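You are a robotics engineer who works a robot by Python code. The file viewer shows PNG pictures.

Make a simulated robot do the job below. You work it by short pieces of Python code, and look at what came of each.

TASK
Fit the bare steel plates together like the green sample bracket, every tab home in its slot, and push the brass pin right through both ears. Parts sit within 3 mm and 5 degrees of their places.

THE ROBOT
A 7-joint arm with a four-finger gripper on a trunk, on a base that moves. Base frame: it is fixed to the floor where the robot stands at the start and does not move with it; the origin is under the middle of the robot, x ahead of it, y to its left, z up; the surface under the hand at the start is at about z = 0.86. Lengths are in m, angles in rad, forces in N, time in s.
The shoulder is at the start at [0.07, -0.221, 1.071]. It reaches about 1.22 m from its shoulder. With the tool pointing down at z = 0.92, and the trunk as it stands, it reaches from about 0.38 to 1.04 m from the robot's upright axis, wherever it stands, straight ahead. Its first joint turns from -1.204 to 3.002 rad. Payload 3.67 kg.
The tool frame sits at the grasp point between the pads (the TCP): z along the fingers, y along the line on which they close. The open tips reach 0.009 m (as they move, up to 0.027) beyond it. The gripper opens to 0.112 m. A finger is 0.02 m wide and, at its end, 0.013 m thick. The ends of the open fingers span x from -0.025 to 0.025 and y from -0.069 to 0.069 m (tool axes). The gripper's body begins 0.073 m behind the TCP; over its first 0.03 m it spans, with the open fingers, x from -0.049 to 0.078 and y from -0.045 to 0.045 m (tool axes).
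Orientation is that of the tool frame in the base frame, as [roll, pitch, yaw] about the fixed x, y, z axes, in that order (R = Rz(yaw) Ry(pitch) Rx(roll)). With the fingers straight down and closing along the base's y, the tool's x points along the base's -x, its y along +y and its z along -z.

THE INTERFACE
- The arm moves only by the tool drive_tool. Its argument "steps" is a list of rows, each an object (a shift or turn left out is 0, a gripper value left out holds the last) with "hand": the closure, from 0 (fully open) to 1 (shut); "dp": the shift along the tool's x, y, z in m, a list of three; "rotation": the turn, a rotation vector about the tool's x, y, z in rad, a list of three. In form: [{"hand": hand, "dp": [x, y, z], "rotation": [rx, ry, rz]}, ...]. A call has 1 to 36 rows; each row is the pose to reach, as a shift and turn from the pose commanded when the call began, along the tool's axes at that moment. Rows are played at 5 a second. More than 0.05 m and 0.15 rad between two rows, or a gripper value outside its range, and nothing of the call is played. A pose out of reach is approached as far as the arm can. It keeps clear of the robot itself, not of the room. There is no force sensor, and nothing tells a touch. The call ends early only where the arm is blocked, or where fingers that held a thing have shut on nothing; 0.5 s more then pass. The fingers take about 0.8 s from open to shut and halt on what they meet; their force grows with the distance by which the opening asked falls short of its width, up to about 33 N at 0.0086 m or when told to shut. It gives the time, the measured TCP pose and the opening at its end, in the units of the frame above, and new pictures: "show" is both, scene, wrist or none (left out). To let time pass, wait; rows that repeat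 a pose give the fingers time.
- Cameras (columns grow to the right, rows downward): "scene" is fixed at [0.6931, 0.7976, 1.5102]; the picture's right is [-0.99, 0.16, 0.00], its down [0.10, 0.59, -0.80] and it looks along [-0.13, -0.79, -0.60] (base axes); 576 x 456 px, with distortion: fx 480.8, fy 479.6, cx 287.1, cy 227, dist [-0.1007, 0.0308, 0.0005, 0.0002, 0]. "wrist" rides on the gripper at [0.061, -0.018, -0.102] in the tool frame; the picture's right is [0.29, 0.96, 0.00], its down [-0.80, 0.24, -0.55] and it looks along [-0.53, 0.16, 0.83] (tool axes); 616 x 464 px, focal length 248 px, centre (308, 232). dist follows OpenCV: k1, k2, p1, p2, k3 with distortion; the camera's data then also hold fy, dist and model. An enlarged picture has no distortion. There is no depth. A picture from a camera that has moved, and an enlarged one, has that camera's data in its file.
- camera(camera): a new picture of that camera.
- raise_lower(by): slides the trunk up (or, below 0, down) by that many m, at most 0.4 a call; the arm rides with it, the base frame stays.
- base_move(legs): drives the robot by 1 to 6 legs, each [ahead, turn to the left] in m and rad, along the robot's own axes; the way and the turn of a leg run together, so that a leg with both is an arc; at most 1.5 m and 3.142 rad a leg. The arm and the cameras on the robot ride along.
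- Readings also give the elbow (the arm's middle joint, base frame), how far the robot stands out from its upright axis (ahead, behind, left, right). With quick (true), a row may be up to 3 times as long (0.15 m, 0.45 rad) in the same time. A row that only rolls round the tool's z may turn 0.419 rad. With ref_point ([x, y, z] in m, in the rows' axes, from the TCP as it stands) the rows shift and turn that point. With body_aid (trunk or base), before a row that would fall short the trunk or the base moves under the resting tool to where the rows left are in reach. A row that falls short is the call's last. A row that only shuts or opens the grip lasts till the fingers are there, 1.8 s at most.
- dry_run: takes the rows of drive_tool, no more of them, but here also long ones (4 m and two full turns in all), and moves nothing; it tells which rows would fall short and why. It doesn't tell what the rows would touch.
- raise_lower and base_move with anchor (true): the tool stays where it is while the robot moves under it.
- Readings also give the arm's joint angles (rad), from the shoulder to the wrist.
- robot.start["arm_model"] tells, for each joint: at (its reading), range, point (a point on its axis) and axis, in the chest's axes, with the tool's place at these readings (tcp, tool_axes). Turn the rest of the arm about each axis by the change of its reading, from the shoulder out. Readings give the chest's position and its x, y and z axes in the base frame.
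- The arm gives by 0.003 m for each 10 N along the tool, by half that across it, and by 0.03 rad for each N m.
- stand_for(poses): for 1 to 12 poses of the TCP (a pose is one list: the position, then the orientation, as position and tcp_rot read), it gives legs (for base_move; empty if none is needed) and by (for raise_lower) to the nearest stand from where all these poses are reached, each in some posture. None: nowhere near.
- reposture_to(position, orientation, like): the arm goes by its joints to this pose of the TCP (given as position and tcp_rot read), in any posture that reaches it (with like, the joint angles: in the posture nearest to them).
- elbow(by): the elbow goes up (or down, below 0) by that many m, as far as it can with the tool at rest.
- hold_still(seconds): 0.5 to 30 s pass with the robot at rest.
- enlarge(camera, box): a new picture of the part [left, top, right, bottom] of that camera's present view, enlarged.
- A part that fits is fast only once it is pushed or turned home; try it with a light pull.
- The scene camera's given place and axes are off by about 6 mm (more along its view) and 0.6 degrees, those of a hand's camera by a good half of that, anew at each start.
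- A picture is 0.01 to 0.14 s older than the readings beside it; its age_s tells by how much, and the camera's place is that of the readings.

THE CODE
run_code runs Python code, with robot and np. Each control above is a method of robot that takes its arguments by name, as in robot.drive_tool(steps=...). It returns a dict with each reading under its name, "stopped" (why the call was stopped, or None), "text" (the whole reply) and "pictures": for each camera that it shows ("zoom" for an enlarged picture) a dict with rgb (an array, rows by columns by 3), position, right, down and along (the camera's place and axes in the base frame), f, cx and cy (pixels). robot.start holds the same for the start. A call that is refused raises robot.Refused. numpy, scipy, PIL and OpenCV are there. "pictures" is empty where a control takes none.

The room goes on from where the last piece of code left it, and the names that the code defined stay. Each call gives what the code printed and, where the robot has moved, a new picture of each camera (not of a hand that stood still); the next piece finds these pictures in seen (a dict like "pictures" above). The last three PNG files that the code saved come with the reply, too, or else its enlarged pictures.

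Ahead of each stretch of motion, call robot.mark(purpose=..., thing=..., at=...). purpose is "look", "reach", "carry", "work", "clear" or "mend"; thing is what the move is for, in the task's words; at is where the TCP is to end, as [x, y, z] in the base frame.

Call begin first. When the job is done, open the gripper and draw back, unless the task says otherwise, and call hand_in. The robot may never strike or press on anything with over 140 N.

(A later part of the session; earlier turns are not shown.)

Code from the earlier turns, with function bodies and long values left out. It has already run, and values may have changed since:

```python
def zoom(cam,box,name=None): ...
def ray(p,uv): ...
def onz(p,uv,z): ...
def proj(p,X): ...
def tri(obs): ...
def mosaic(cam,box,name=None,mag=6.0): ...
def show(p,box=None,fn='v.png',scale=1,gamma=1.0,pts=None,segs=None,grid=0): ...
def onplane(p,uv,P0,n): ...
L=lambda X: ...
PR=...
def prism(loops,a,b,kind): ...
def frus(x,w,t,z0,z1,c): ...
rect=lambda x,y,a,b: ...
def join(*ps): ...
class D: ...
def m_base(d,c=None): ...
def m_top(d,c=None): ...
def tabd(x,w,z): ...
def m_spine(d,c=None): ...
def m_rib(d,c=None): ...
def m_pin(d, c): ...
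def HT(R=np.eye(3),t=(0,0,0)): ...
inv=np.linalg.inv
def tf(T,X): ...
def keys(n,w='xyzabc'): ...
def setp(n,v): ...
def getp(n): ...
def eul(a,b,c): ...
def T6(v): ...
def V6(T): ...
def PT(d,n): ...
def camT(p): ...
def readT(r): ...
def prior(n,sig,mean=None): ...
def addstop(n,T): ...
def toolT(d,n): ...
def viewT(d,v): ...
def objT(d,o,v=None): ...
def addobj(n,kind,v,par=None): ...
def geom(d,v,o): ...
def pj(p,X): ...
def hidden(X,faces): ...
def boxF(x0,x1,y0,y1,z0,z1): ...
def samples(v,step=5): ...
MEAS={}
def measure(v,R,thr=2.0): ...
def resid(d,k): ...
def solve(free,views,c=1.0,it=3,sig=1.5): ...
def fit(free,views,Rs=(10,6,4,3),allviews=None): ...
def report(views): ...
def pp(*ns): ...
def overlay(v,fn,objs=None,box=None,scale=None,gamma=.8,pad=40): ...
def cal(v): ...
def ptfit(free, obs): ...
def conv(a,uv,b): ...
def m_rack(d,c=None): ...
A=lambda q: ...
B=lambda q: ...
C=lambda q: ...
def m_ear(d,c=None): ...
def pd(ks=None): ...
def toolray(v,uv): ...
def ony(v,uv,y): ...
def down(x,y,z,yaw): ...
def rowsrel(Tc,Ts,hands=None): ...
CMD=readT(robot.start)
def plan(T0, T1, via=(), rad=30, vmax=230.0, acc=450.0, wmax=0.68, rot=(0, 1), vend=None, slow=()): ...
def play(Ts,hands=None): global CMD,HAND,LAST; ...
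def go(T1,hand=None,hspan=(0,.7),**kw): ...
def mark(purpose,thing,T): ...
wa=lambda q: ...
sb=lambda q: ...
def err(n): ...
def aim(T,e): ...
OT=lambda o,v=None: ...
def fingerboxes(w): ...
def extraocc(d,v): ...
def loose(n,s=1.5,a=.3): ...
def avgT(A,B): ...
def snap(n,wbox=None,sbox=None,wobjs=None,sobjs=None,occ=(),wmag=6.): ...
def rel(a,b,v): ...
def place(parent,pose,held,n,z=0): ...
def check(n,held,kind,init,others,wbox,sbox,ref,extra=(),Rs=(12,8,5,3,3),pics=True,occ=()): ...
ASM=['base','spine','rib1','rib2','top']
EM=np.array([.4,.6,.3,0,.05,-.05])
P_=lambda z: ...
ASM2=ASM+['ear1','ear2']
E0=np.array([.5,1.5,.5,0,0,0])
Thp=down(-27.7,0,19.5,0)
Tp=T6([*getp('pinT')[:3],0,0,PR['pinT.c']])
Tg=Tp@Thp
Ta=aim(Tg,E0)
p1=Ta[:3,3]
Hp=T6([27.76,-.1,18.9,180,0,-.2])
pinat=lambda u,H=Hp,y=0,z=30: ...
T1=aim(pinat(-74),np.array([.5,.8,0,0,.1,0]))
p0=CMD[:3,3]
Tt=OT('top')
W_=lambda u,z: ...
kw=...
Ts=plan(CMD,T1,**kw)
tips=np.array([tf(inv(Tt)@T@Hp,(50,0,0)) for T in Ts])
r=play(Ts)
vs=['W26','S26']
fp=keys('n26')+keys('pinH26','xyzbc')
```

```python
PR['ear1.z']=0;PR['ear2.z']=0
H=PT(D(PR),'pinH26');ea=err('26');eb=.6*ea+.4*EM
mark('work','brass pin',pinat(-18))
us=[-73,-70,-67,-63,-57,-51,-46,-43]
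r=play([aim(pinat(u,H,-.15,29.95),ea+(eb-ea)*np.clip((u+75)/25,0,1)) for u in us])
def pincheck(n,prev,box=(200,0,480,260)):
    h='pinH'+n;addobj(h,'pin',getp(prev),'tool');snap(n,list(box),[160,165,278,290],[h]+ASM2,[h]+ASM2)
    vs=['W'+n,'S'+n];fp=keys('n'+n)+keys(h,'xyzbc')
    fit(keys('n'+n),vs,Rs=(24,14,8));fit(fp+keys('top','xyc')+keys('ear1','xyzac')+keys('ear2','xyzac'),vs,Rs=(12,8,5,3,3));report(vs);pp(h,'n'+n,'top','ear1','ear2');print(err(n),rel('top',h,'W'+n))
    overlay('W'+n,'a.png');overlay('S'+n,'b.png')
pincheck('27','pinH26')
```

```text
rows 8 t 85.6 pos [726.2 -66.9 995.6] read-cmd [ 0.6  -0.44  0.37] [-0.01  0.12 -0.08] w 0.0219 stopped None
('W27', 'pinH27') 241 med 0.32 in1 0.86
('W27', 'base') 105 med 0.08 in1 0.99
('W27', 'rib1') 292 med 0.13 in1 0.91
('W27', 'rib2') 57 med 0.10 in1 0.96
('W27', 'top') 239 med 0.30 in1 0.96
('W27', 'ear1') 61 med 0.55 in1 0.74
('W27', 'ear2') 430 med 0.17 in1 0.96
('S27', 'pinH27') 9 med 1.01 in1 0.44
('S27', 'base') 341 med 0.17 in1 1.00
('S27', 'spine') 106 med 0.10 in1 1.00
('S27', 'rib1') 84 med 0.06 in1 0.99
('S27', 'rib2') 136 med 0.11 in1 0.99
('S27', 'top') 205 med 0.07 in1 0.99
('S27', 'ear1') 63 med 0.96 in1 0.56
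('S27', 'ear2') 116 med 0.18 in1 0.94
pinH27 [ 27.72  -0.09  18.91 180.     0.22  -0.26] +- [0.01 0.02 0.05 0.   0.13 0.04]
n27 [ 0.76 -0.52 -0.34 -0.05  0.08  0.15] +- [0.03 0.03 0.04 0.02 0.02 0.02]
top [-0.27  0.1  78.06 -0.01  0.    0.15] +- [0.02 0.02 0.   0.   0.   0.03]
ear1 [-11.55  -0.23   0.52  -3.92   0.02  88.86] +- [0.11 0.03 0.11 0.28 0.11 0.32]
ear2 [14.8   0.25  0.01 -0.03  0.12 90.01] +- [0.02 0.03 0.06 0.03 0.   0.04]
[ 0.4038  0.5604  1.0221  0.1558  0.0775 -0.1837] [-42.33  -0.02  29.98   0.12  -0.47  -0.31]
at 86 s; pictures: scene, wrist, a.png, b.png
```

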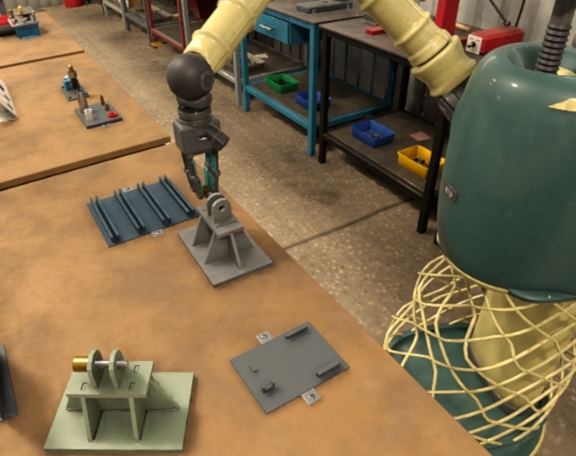

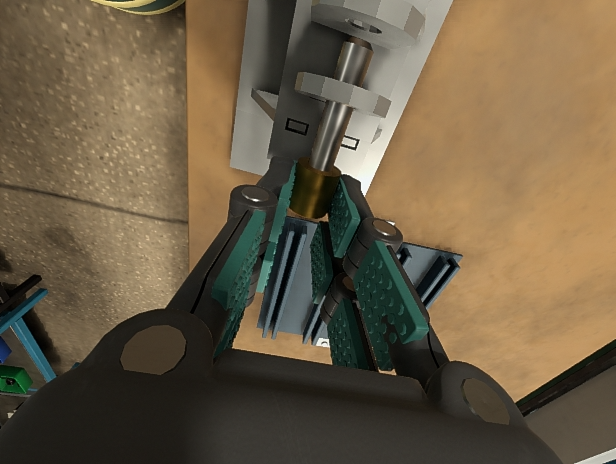

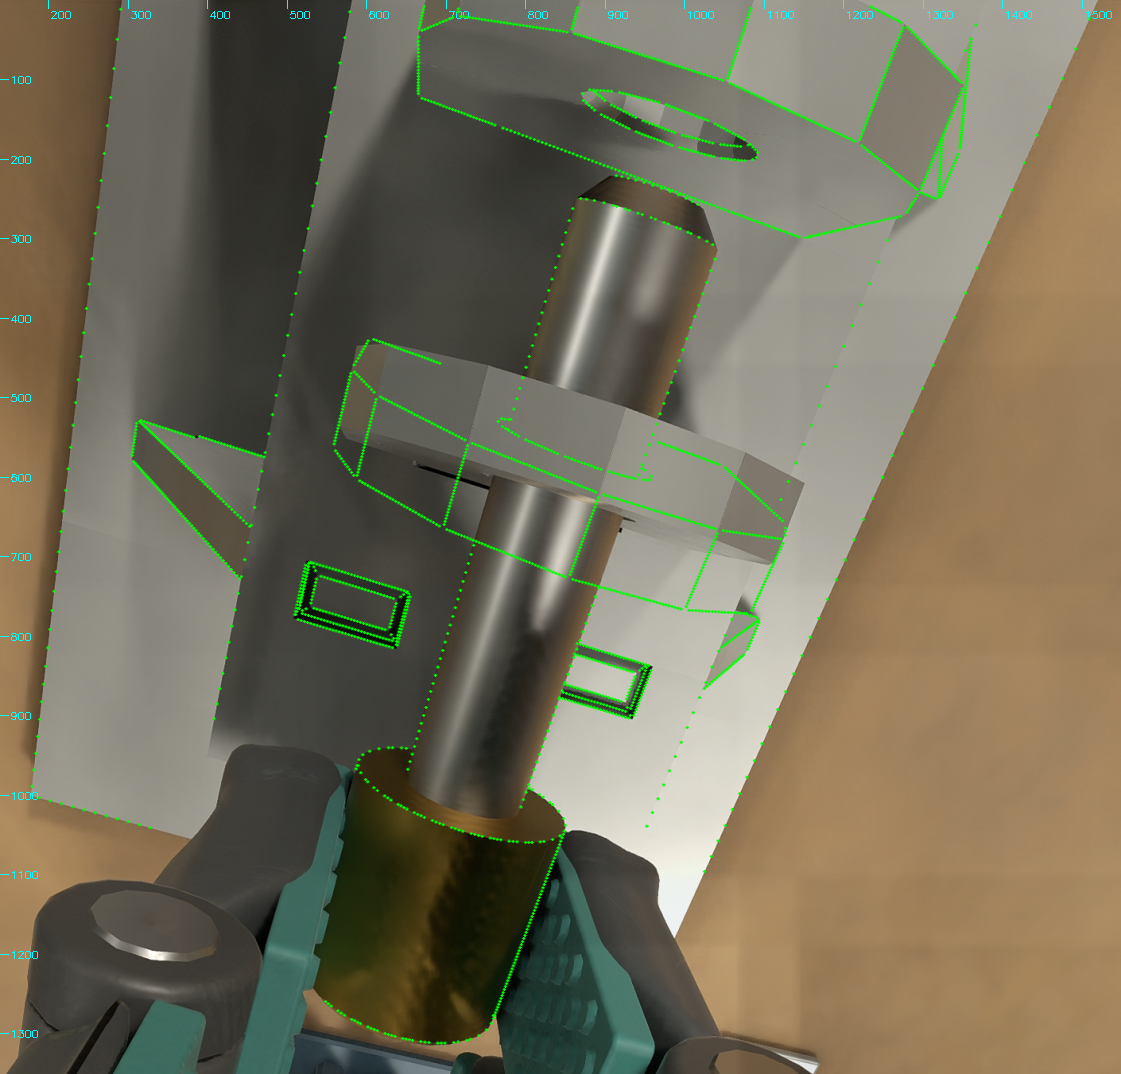

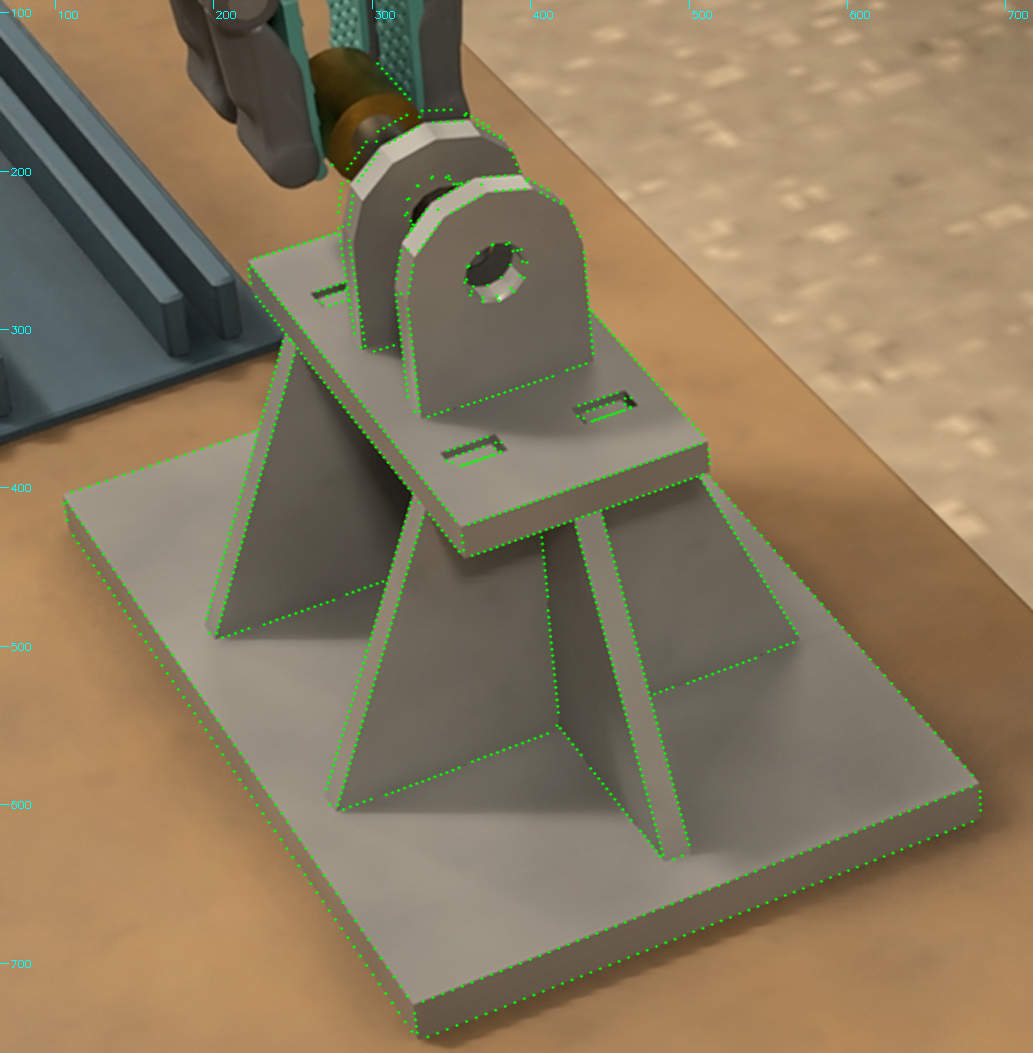

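```python
setp('ear1',[-14.8,-.2,.25,4.3,0,90]);vs=['W27','S27']
fit(keys('ear1','a'),vs,Rs=(24,12));fit(keys('ear1'),vs,Rs=(8,5,3,3));report(vs);pp('ear1')
Tt=inv(OT('top'))
print('hole1',tf(Tt@OT('ear1'),(0,0,30)),'hole2',tf(Tt@OT('ear2'),(0,0,30)),'pin',tf(Tt@OT('pinH27','W27'),[(0,0,0),(30,0,0),(50,0,0)]))
overlay('W27','a.png',['ear1','ear2'])
```

```text
('W27', 'pinH27') 253 med 0.33 in1 0.85
('W27', 'base') 105 med 0.08 in1 0.99
('W27', 'rib1') 294 med 0.13 in1 0.91
('W27', 'rib2') 57 med 0.10 in1 0.96
('W27', 'top') 263 med 0.32 in1 0.96
('W27', 'ear1') 170 med 0.34 in1 0.89
('W27', 'ear2') 430 med 0.17 in1 0.96
('S27', 'pinH27') 11 med 1.00 in1 0.55
('S27', 'base') 341 med 0.17 in1 1.00
('S27', 'spine') 106 med 0.10 in1 1.00
('S27', 'rib1') 84 med 0.06 in1 0.99
('S27', 'rib2') 136 med 0.11 in1 0.99
('S27', 'top') 205 med 0.07 in1 0.99
('S27', 'ear1') 84 med 0.88 in1 0.55
('S27', 'ear2') 116 med 0.18 in1 0.94
ear1 [-13.8   -0.27   0.2    3.59   0.06  90.5 ] +- [0.2  0.06 0.08 0.24 0.08 0.1 ]
hole1 [-11.9234  -0.2235  30.1368] hole2 [14.7849  0.3131 30.012 ] pin [[-42.3285  -0.0234  29.9796]
 [-12.3299  -0.187   30.2249]
 [  7.6691  -0.2961  30.3884]]
at 86 s; pictures: a.png
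```

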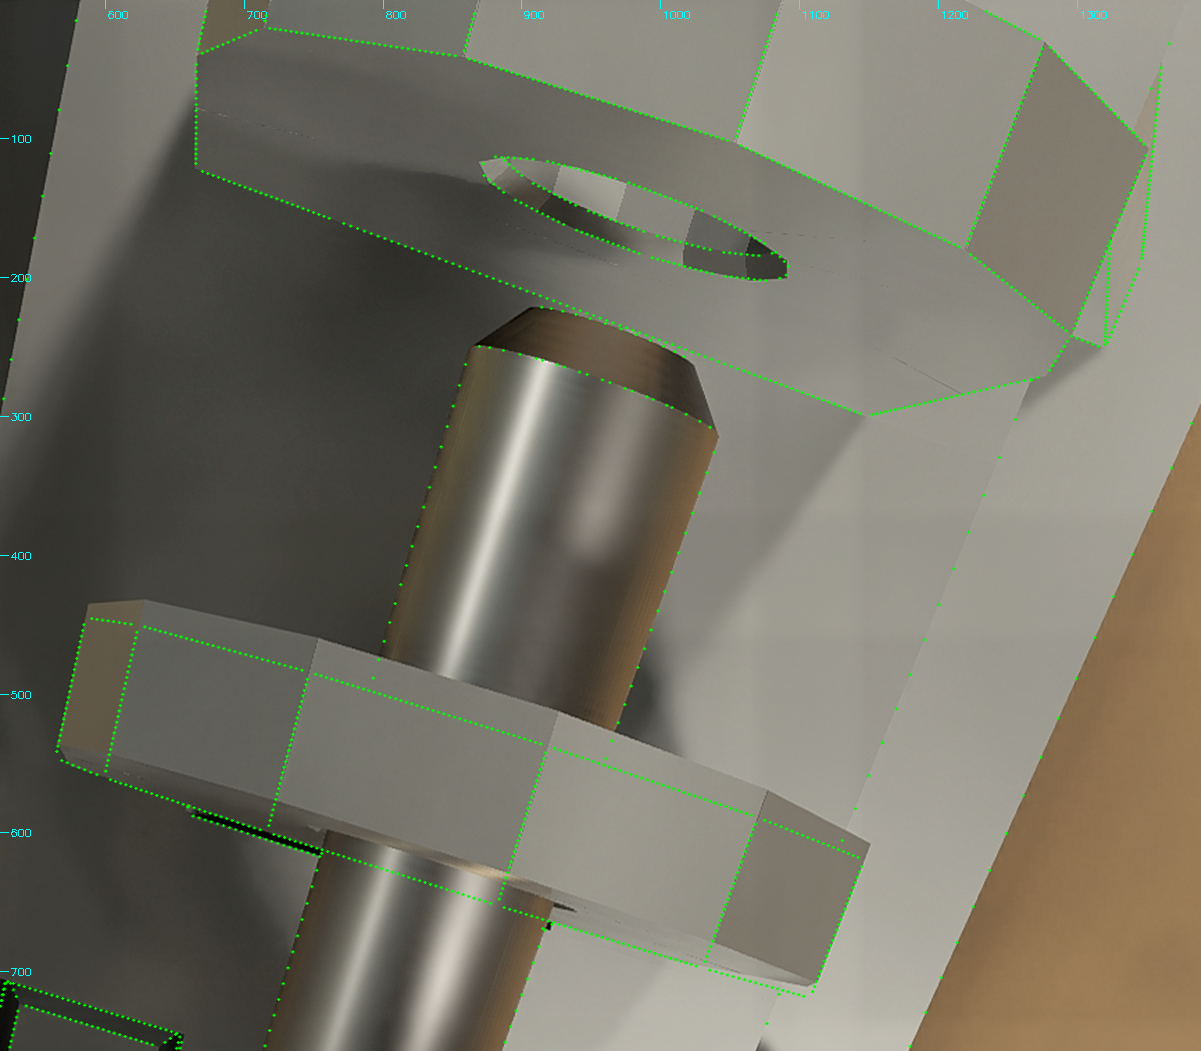

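```python
setp('ear1',[-14.7,-.2,.35,6.0,0,90]);fit(keys('ear1','a'),vs,Rs=(10,6));fit(keys('ear1'),vs,Rs=(6,4,3,3));report(vs);pp('ear1')
print('hole1',tf(Tt@OT('ear1'),(0,0,30)))
overlay('W27','a.png',['ear1','ear2'],scale=1)
```

```text
('W27', 'pinH27') 255 med 0.33 in1 0.84
('W27', 'base') 105 med 0.08 in1 0.99
('W27', 'rib1') 294 med 0.13 in1 0.91
('W27', 'rib2') 57 med 0.10 in1 0.96
('W27', 'top') 263 med 0.32 in1 0.96
('W27', 'ear1') 412 med 0.11 in1 0.98
('W27', 'ear2') 430 med 0.17 in1 0.96
('S27', 'pinH27') 10 med 0.96 in1 0.60
('S27', 'base') 341 med 0.17 in1 1.00
('S27', 'spine') 106 med 0.10 in1 1.00
('S27', 'rib1') 84 med 0.06 in1 0.99
('S27', 'rib2') 136 med 0.11 in1 0.99
('S27', 'top') 205 med 0.07 in1 0.99
('S27', 'ear1') 83 med 0.16 in1 0.98
('S27', 'ear2') 116 med 0.18 in1 0.94
ear1 [-14.64  -0.26   0.35   6.02   0.09  90.01] +- [0.02 0.05 0.06 0.03 0.06 0.03]
hole1 [-11.4978  -0.2108  30.1849]
at 86 s; pictures: a.png
```

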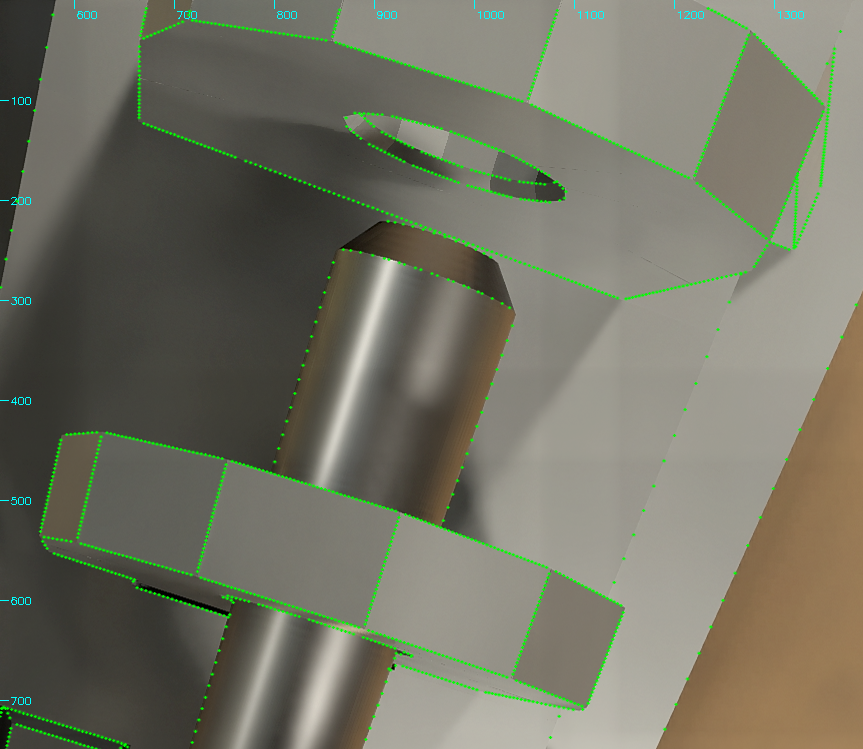

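```python
H=PT(D(PR),'pinH27');e=.8*err('27')+.2*EM
pinat2=lambda u,H,y=.05,z=29.95,c=.3:OT('top')@T6([0,y,z,0,0,c])@T6([u,0,0,0,0,0])@inv(H)
mark('work','brass pin',pinat2(-18,H))
r=play([aim(pinat2(u,H),e) for u in(-40.5,-38,-35.5,-32.5,-28,-24,-21,-19)])
pincheck('28','pinH27')
```

```text
rows 8 t 87.6 pos [717.4 -42.5 996.9] read-cmd [0.27 2.07 1.33] [-0.12  0.02 -0.15] w 0.0219 stopped None
('W28', 'pinH28') 210 med 0.32 in1 0.90
('W28', 'base') 95 med 0.07 in1 1.00
('W28', 'spine') 2 med 1.38 in1 0.50
('W28', 'rib1') 138 med 0.10 in1 0.99
('W28', 'rib2') 416 med 0.15 in1 0.83
('W28', 'top') 258 med 0.55 in1 0.99
('W28', 'ear1') 374 med 0.14 in1 0.98
('W28', 'ear2') 425 med 0.10 in1 0.96
('S28', 'pinH28') 12 med 1.84 in1 0.17
('S28', 'base') 341 med 0.17 in1 1.00
('S28', 'spine') 106 med 0.12 in1 1.00
('S28', 'rib1') 84 med 0.06 in1 1.00
('S28', 'rib2') 140 med 0.12 in1 0.99
('S28', 'top') 208 med 0.06 in1 0.99
('S28', 'ear1') 77 med 0.13 in1 0.96
('S28', 'ear2') 107 med 0.19 in1 0.96
pinH28 [ 27.7   -0.21  18.46 180.    -0.63  -0.1 ] +- [0.01 0.02 0.06 0.   0.18 0.04]
n28 [-0.34 -0.62  0.15 -0.02  0.01  0.05] +- [0.02 0.03 0.03 0.01 0.01 0.01]
top [-0.24  0.09 78.06 -0.01  0.    0.13] +- [0.01 0.02 0.   0.   0.   0.03]
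ear1 [-14.66  -0.25   0.3    6.15   0.09  90.  ] +- [0.03 0.03 0.08 0.03 0.06 0.05]
ear2 [14.85  0.09  0.    0.03  0.12 90.09] +- [0.02 0.02 0.06 0.02 0.   0.04]
[ 0.4385  1.2796  1.0848  0.0051 -0.008  -0.2061] [-18.45  -0.26  30.54  -0.03   0.99   0.1 ]
at 88 s; pictures: scene, wrist, a.png, b.png
```

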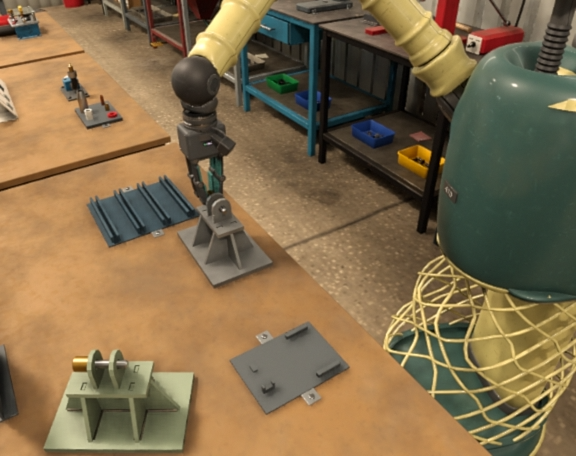

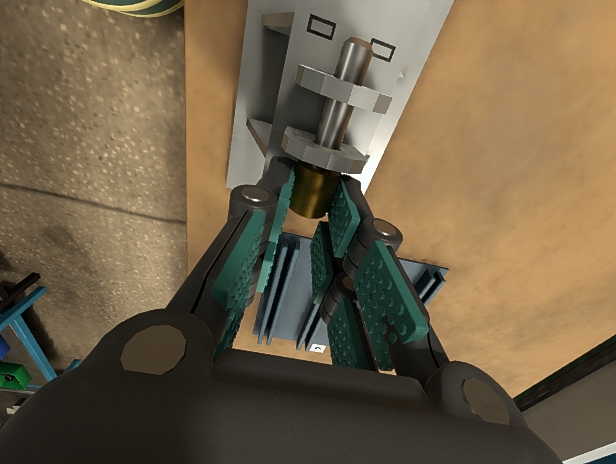

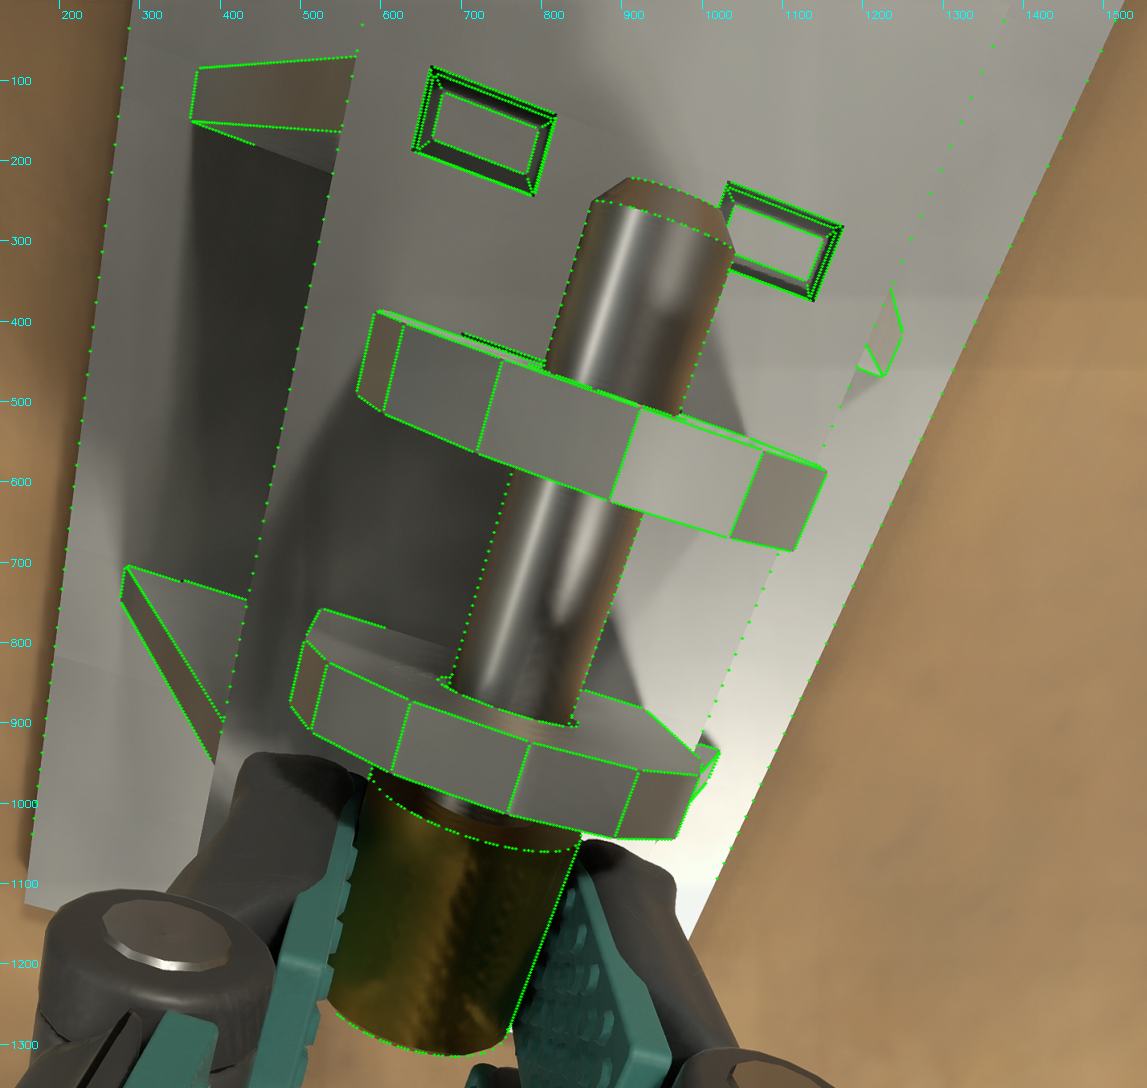

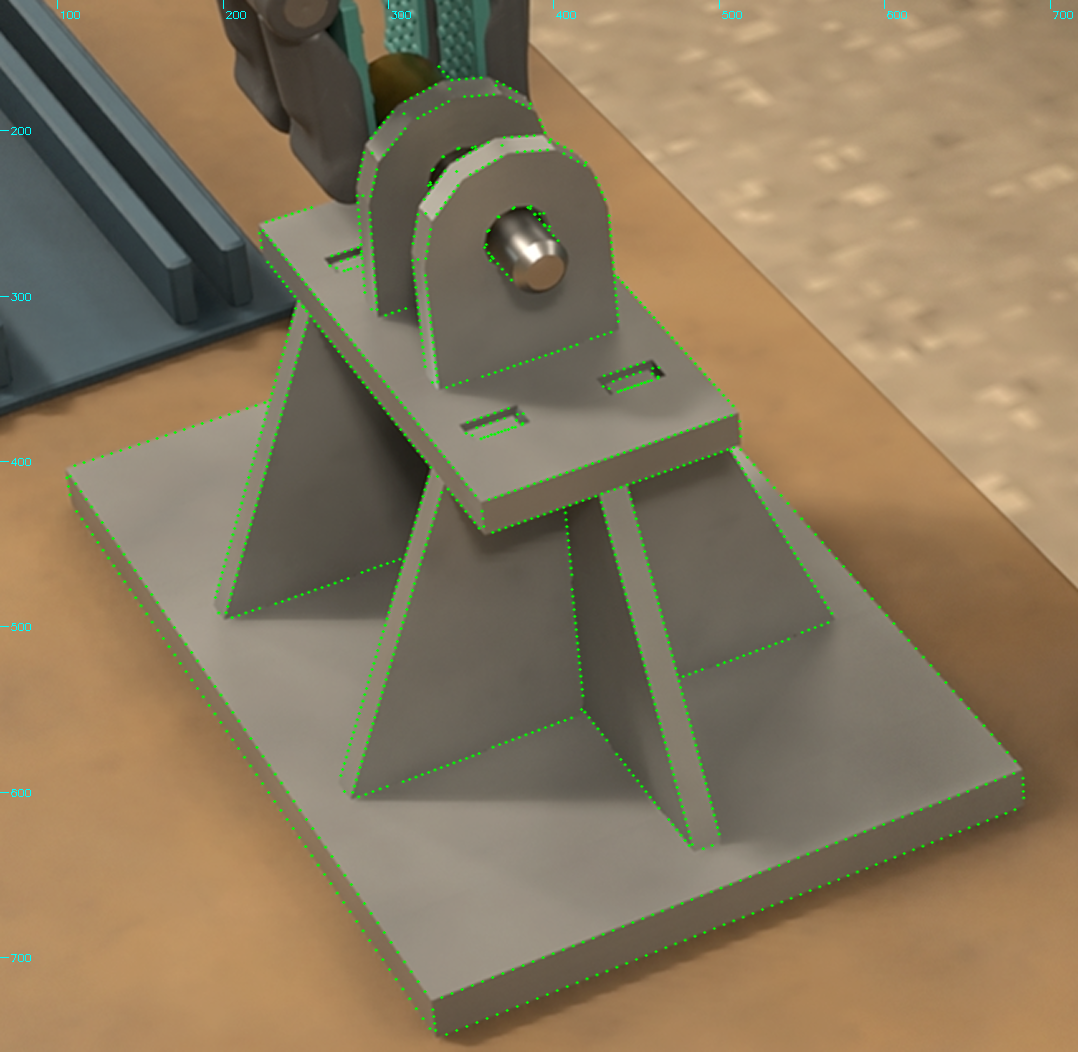

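```python
T=CMD@T6([2.8,0,0,0,0,0]);mark('work','brass pin',T)
r=play([CMD@T6([1.6,0,0,0,0,0]),T])
pincheck('29','pinH28',box=(230,10,440,230))
```

```text
rows 2 t 88.3 pos [716.6 -40.7 997.1] read-cmd [0.53 1.27 1.55] [-0.12  0.02 -0.15] w 0.0219 stopped None
('W29', 'pinH29') 192 med 0.37 in1 0.88
('W29', 'base') 81 med 0.07 in1 1.00
('W29', 'spine') 1 med 0.43 in1 1.00
('W29', 'rib1') 140 med 0.10 in1 0.99
('W29', 'rib2') 377 med 0.13 in1 0.88
('W29', 'top') 243 med 0.50 in1 0.99
('W29', 'ear1') 362 med 0.14 in1 0.98
('W29', 'ear2') 430 med 0.11 in1 0.99
('S29', 'pinH29') 14 med 1.40 in1 0.43
('S29', 'base') 341 med 0.16 in1 1.00
('S29', 'spine') 106 med 0.13 in1 1.00
('S29', 'rib1') 84 med 0.07 in1 1.00
('S29', 'rib2') 141 med 0.11 in1 0.99
('S29', 'top') 208 med 0.07 in1 0.99
('S29', 'ear1') 79 med 0.12 in1 0.96
('S29', 'ear2') 106 med 0.17 in1 0.95
pinH29 [ 27.69  -0.21  18.43 180.    -0.62  -0.1 ] +- [0.01 0.02 0.06 0.   0.22 0.05]
n29 [ 0.04 -0.57 -0.06 -0.02  0.04  0.05] +- [0.02 0.03 0.03 0.01 0.01 0.02]
top [-0.25  0.07 78.06 -0.01  0.    0.13] +- [0.01 0.02 0.   0.   0.   0.03]
ear1 [-14.65  -0.27   0.31   6.36   0.09  90.  ] +- [0.03 0.03 0.08 0.03 0.06 0.05]
ear2 [14.87 -0.07 -0.01 -0.01  0.12 90.2 ] +- [0.02 0.02 0.06 0.02 0.   0.04]
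[ 0.5396  1.543   1.1595 -0.0054 -0.0192 -0.2022] [-15.45  -0.42  30.62  -0.04   1.     0.11]
at 88 s; pictures: scene, wrist, a.png, b.png
```

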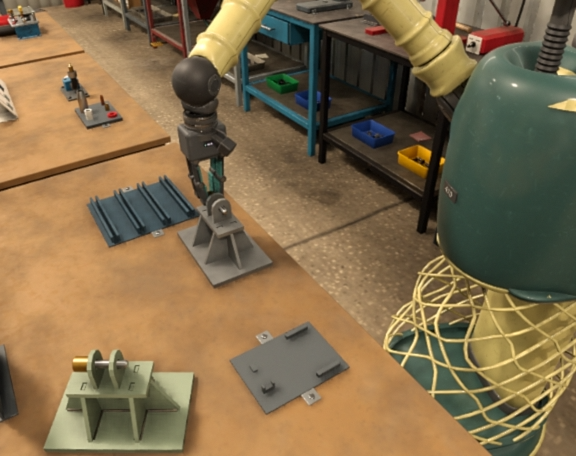

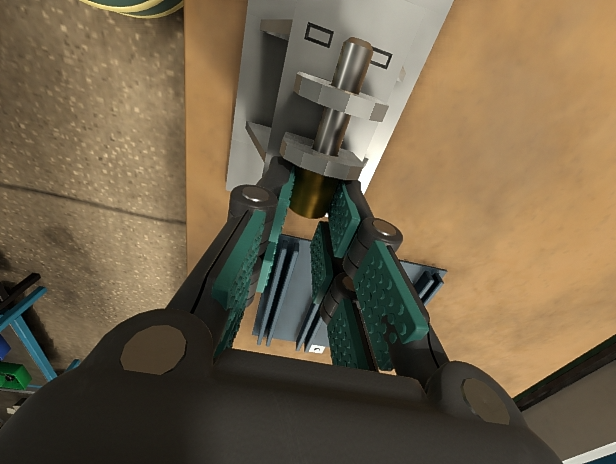

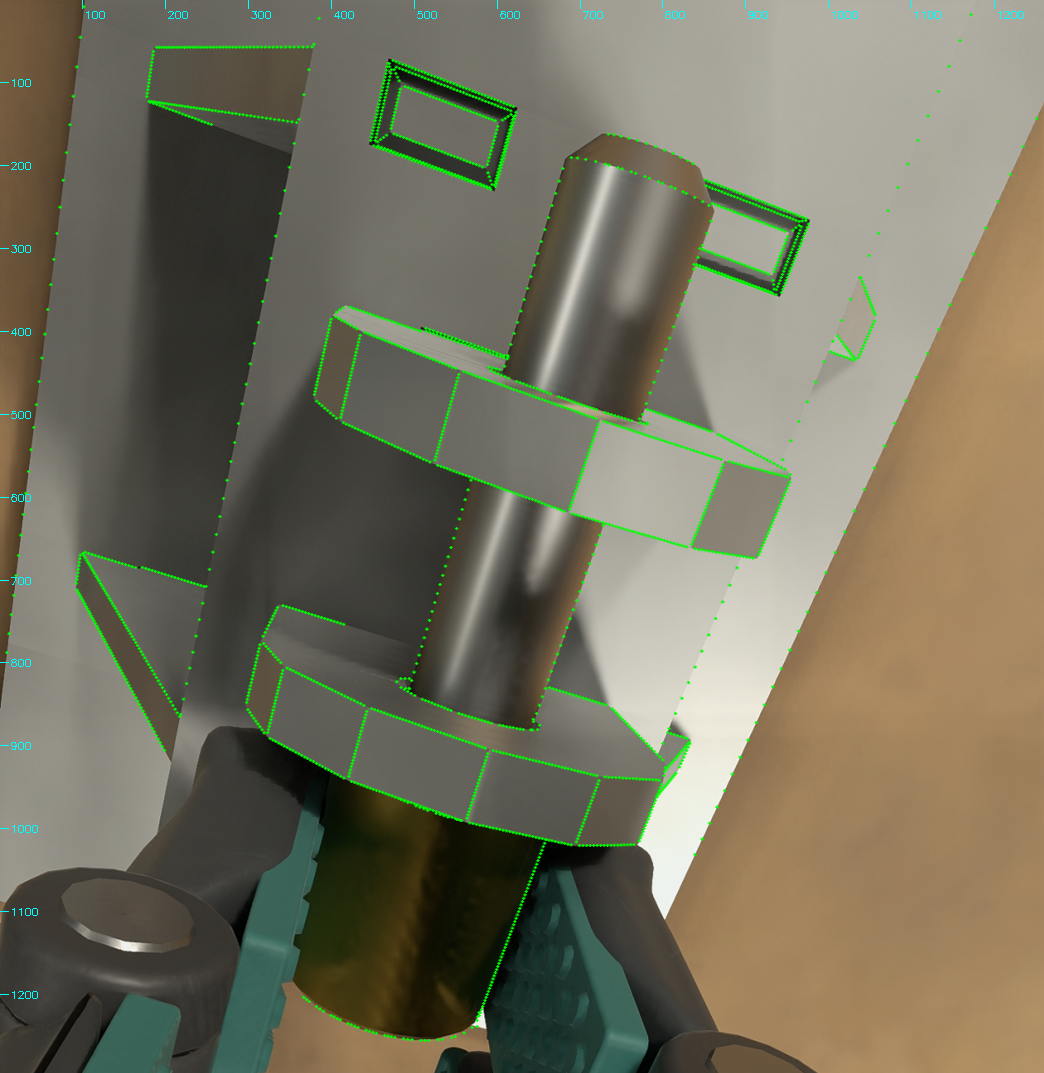

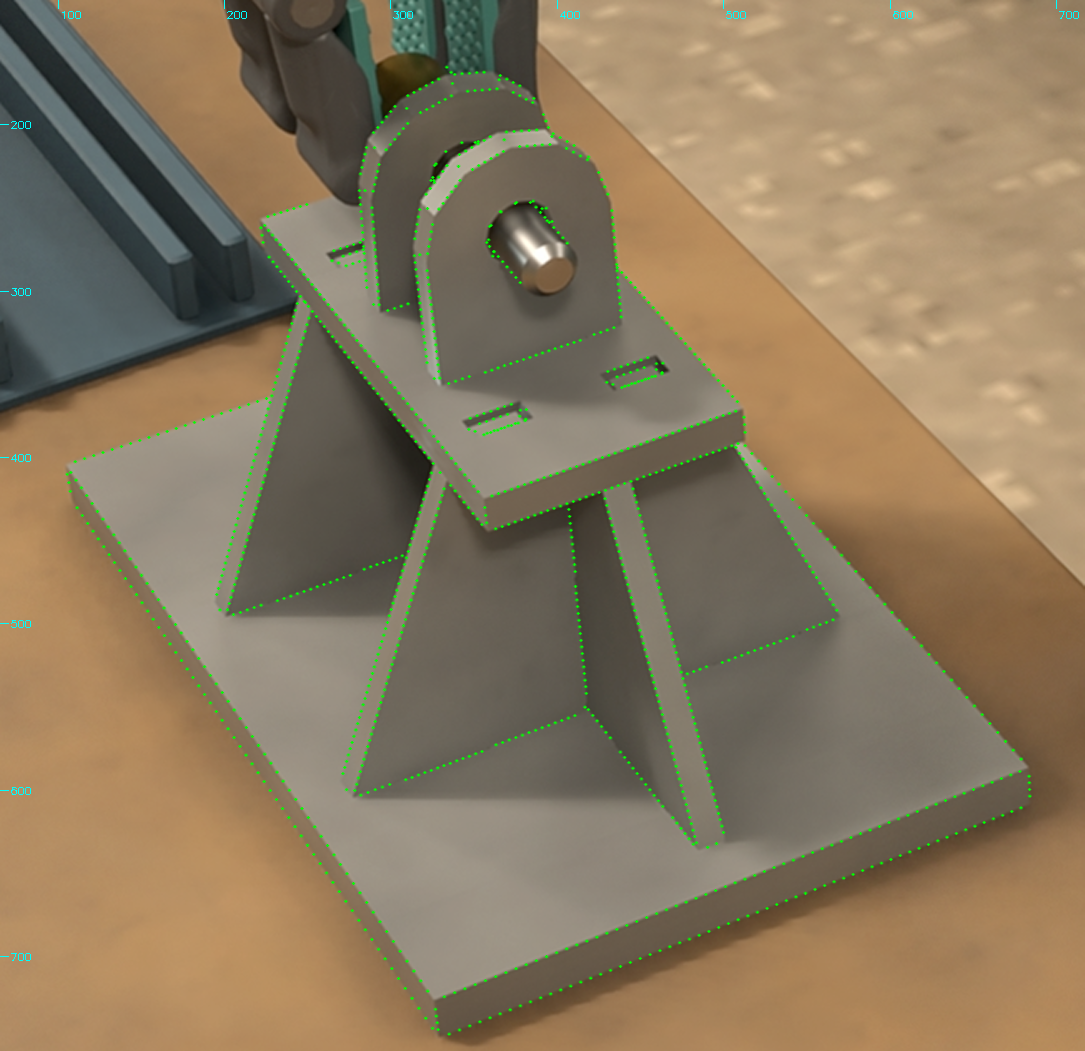

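```python
T=CMD@T6([-3.4,0,0,0,0,0]);mark('work','brass pin',T)
r=play([CMD@T6([-1.8,0,0,0,0,0]),T])
setp('ear1',[-14.7,-.26,0,.5,0,90])
pincheck('30','pinH29',box=(230,10,440,230))
```

```text
rows 2 t 89.0 pos [718.9 -44.6 997.3] read-cmd [1.55 0.52 1.72] [ 0.22 -0.04 -0.15] w 0.0217 stopped None
('W30', 'pinH30') 172 med 0.32 in1 0.90
('W30', 'base') 78 med 0.07 in1 1.00
('W30', 'spine') 1 med 3.14 in1 0.00
('W30', 'rib1') 147 med 0.10 in1 1.00
('W30', 'rib2') 401 med 0.14 in1 0.88
('W30', 'top') 285 med 0.47 in1 0.87
('W30', 'ear1') 368 med 0.11 in1 0.98
('W30', 'ear2') 126 med 0.13 in1 0.98
('S30', 'pinH30') 13 med 1.11 in1 0.46
('S30', 'base') 341 med 0.16 in1 1.00
('S30', 'spine') 106 med 0.11 in1 1.00
('S30', 'rib1') 84 med 0.06 in1 1.00
('S30', 'rib2') 140 med 0.12 in1 0.99
('S30', 'top') 208 med 0.07 in1 0.99
('S30', 'ear1') 78 med 0.13 in1 0.96
('S30', 'ear2') 74 med 0.90 in1 0.53
pinH30 [ 27.68  -0.21  18.39 180.    -0.25  -0.16] +- [0.02 0.02 0.06 0.   0.28 0.05]
n30 [ 0.51 -0.31  0.59  0.   -0.    0.04] +- [0.02 0.03 0.03 0.01 0.01 0.02]
top [-0.27  0.08 78.06 -0.01  0.    0.14] +- [0.01 0.02 0.   0.   0.   0.03]
ear1 [-14.69  -0.26  -0.01  -0.     0.    90.01] +- [0.03 0.03 0.07 0.04 0.06 0.05]
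ear2 [14.59 -0.29  0.2   0.39  0.12 90.01] +- [0.17 0.02 0.09 0.21 0.   0.09]
[ 0.7831  1.0753  1.0057  0.1524  0.0282 -0.2148] [-19.32  -0.5   30.6   -0.05   0.46   0.14]
at 89 s; pictures: scene, wrist, a.png, b.png
```

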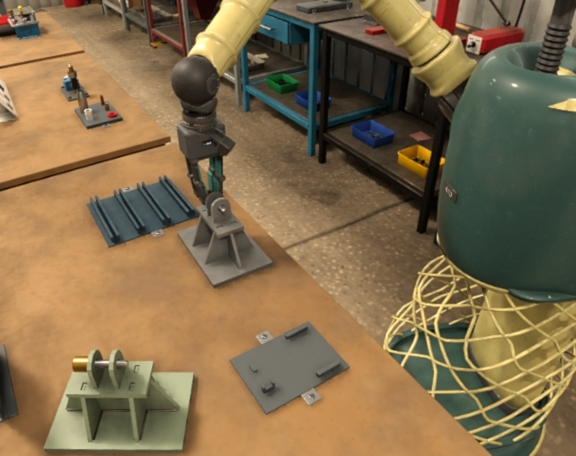

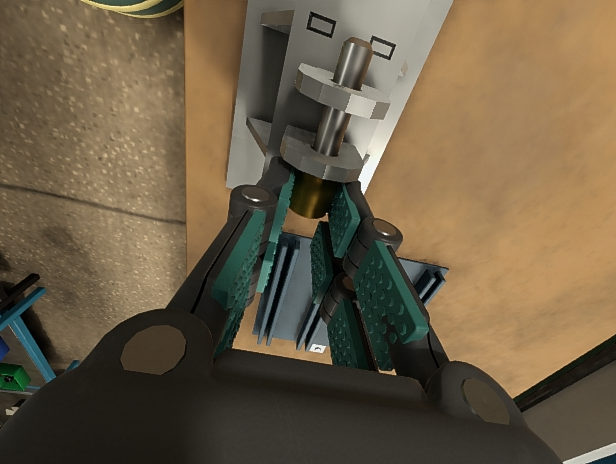

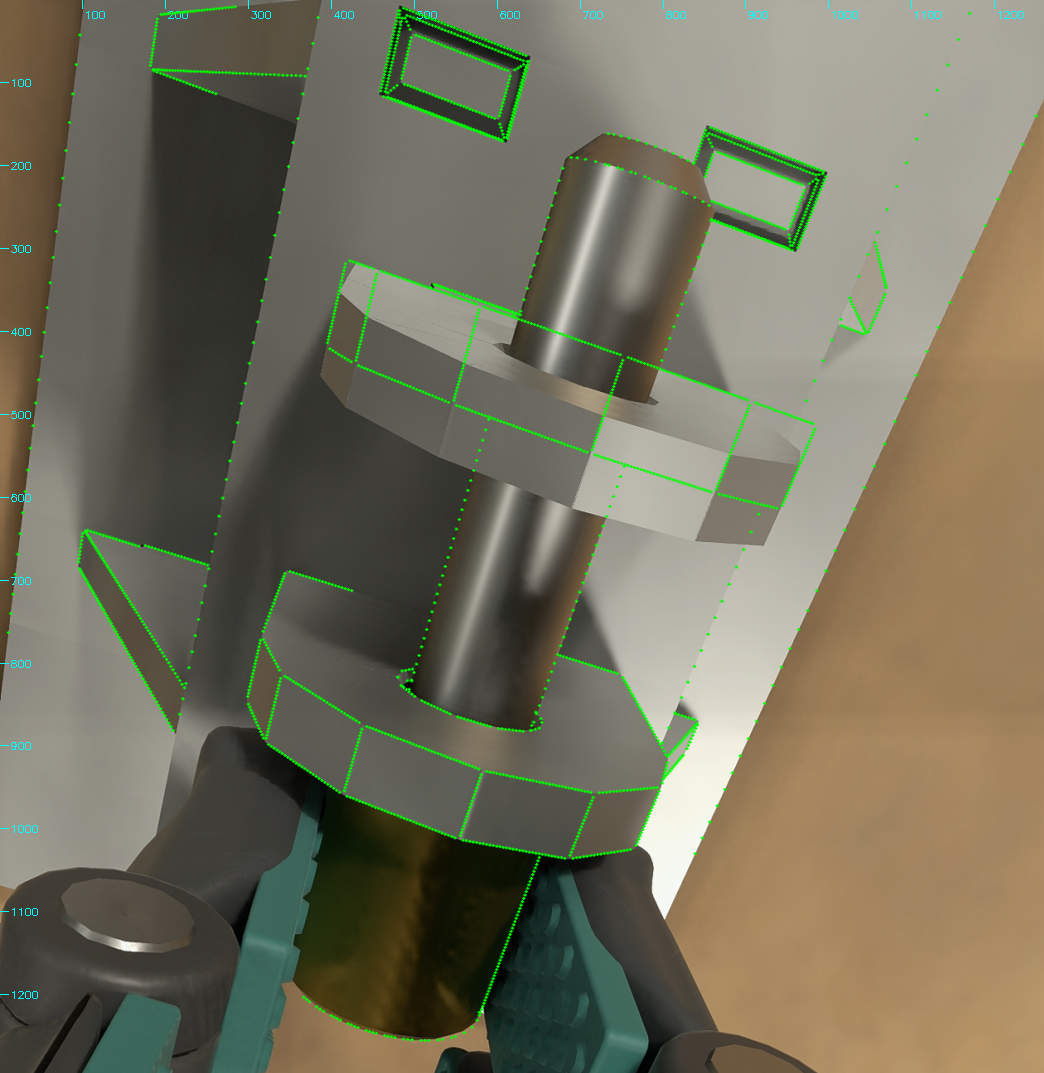

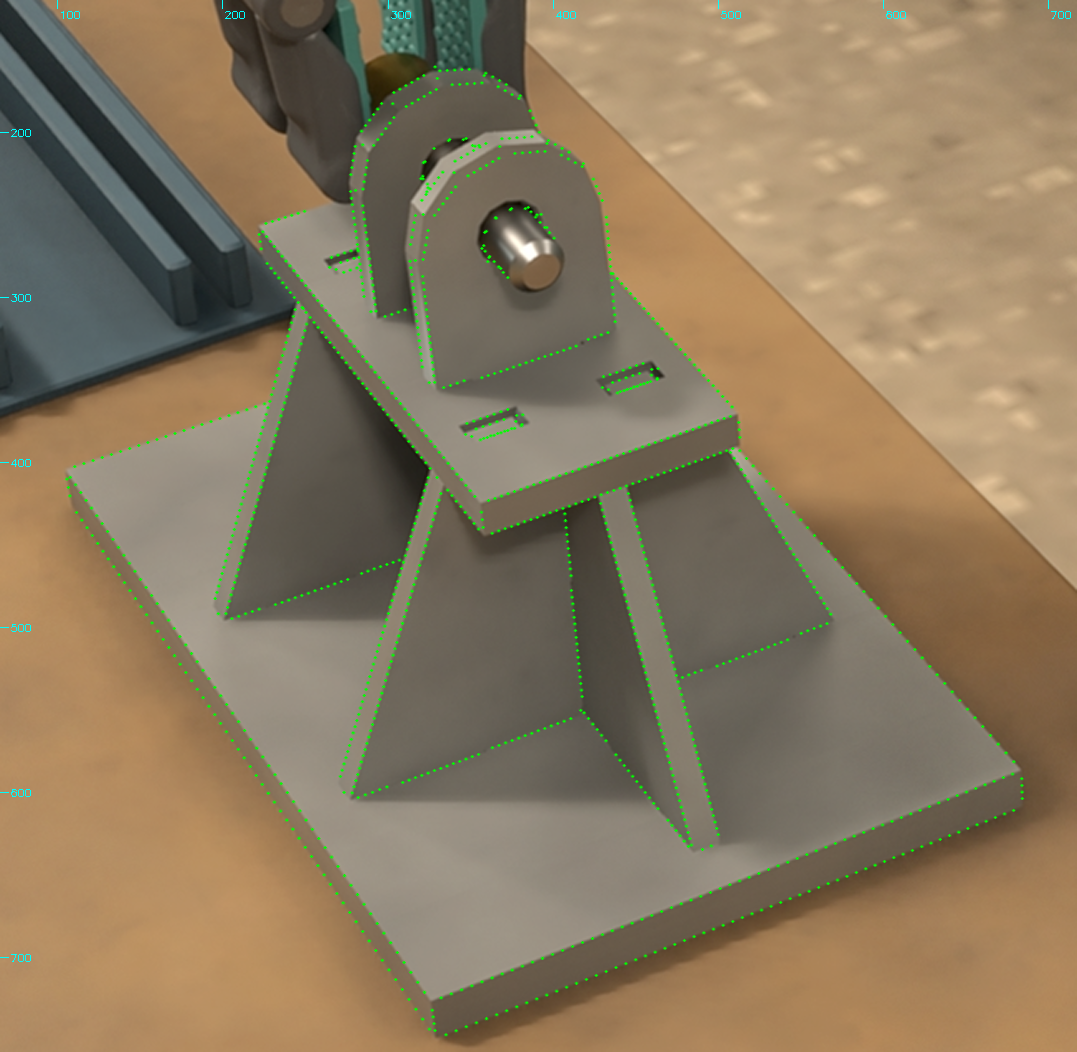

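```python
def earfit(o,vs,x0):
    best=None
    for a in np.arange(-6.5,6.6,.5):
        setp(o,[x0,-.25,abs(a)*.052,a,0,90]);sc=0
        for v in vs:
            measure(v,4)
            if (v,o) in MEAS: sc+=MEAS[v,o]['w'].sum()
        if best is None or sc>best[0]: best=(sc,getp(o))
    setp(o,best[1]);fit(keys(o,'xyzac'),vs,Rs=(6,4,3,3));pp(o);print([(v,len(MEAS[v,o]['w']),np.median(np.abs(resid(D(PR),(v,o)))).round(2)) for v in vs if (v,o) in MEAS])
vs=['W30','S30'];earfit('ear2',vs,14.7)
Tt=inv(OT('top'))
print('hole1',tf(Tt@OT('ear1'),(0,0,30)),'hole2',tf(Tt@OT('ear2'),(0,0,30)),'pin',tf(Tt@OT('pinH30','W30'),[(4,0,0),(32,0,0),(50,0,0)]))
for n in ['26','27','28','29','30']: print(n,tf(Tt@toolT(D(PR),n),[(31.7,-.2,18.7),(59.7,-.3,18.7)]).round(2).tolist())
```

```text
ear2 [14.84 -0.2   0.18 -4.11  0.   90.15] +- [0.02 0.01 0.06 0.02 0.   0.03]
[('W30', 430, np.float64(0.13)), ('S30', 115, np.float64(0.14))]
hole1 [-14.6909  -0.2625  29.9886] hole2 [12.6956 -0.2095 30.106 ] pin [[-15.3162  -0.4937  30.5691]
 [ 12.6828  -0.4235  30.3447]
 [ 30.6822  -0.3784  30.2005]]
26 [[-71.3, -0.19, 31.47], [-43.3, -0.09, 31.41]]
27 [[-38.36, 0.06, 30.21], [-10.36, -0.12, 30.33]]
28 [[-14.43, -0.26, 30.27], [13.57, -0.16, 30.1]]
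29 [[-11.43, -0.44, 30.32], [16.57, -0.34, 30.14]]
30 [[-15.3, -0.52, 30.28], [12.7, -0.42, 30.18]]
at 89 s; pictures: none, as the robot has not moved
```

```python
T=CMD@T6([1.3,-.25,.25,0,0,0]);mark('work','brass pin',T)
r=play([T])
setp('ear2',[14.84,-.2,0,-.5,0,90.1])
pincheck('31','pinH30',box=(230,10,440,230))
vs=['W31','S31'];earfit('ear1',vs,-14.7);earfit('ear2',vs,14.8);overlay('W31','a.png',scale=.7);overlay('S31','b.png',scale=1.2)
```

```text
rows 1 t 89.6 pos [717.4 -42.5 996.7] read-cmd [0.77 1.51 1.38] [ 0.11 -0.08 -0.15] w 0.0217 stopped None
('W31', 'pinH31') 183 med 0.31 in1 0.93
('W31', 'base') 79 med 0.07 in1 1.00
('W31', 'spine') 2 med 0.37 in1 1.00
('W31', 'rib1') 147 med 0.12 in1 1.00
('W31', 'rib2') 408 med 0.10 in1 0.83
('W31', 'top') 257 med 0.51 in1 0.99
('W31', 'ear1') 364 med 0.12 in1 0.97
('W31', 'ear2') 427 med 0.14 in1 0.93
('S31', 'pinH31') 11 med 1.50 in1 0.18
('S31', 'base') 343 med 0.17 in1 1.00
('S31', 'spine') 106 med 0.10 in1 1.00
('S31', 'rib1') 84 med 0.06 in1 0.99
('S31', 'rib2') 140 med 0.12 in1 0.99
('S31', 'top') 207 med 0.05 in1 0.98
('S31', 'ear1') 84 med 0.11 in1 0.94
('S31', 'ear2') 107 med 0.18 in1 0.93
pinH31 [ 27.68  -0.21  18.36 180.     0.11  -0.21] +- [0.02 0.02 0.06 0.   0.3  0.06]
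n31 [ 0.37 -0.32  0.1   0.01 -0.02  0.07] +- [0.02 0.03 0.03 0.01 0.01 0.02]
top [-0.24  0.1  78.06 -0.01  0.    0.13] +- [0.01 0.02 0.   0.   0.   0.03]
ear1 [-14.72  -0.27  -0.02   0.04   0.    90.02] +- [0.03 0.03 0.07 0.04 0.06 0.05]
ear2 [14.81 -0.2  -0.02  0.47  0.   90.16] +- [0.02 0.02 0.06 0.02 0.   0.04]
[ 0.5686  1.3966  1.0374  0.066  -0.0194 -0.2671] [-17.7   -0.22  30.36  -0.06   0.19   0.15]
ear1 [-14.72  -0.27  -0.02   0.04   0.    90.02] +- [0.02 0.01 0.07 0.03 0.06 0.05]
[('W31', 364, np.float64(0.12)), ('S31', 84, np.float64(0.11))]
ear2 [14.81 -0.2  -0.02  0.47  0.   90.16] +- [0.01 0.01 0.06 0.02 0.   0.03]
[('W31', 427, np.float64(0.14)), ('S31', 107, np.float64(0.18))]
at 90 s; pictures: scene, wrist, a.png, b.png
```

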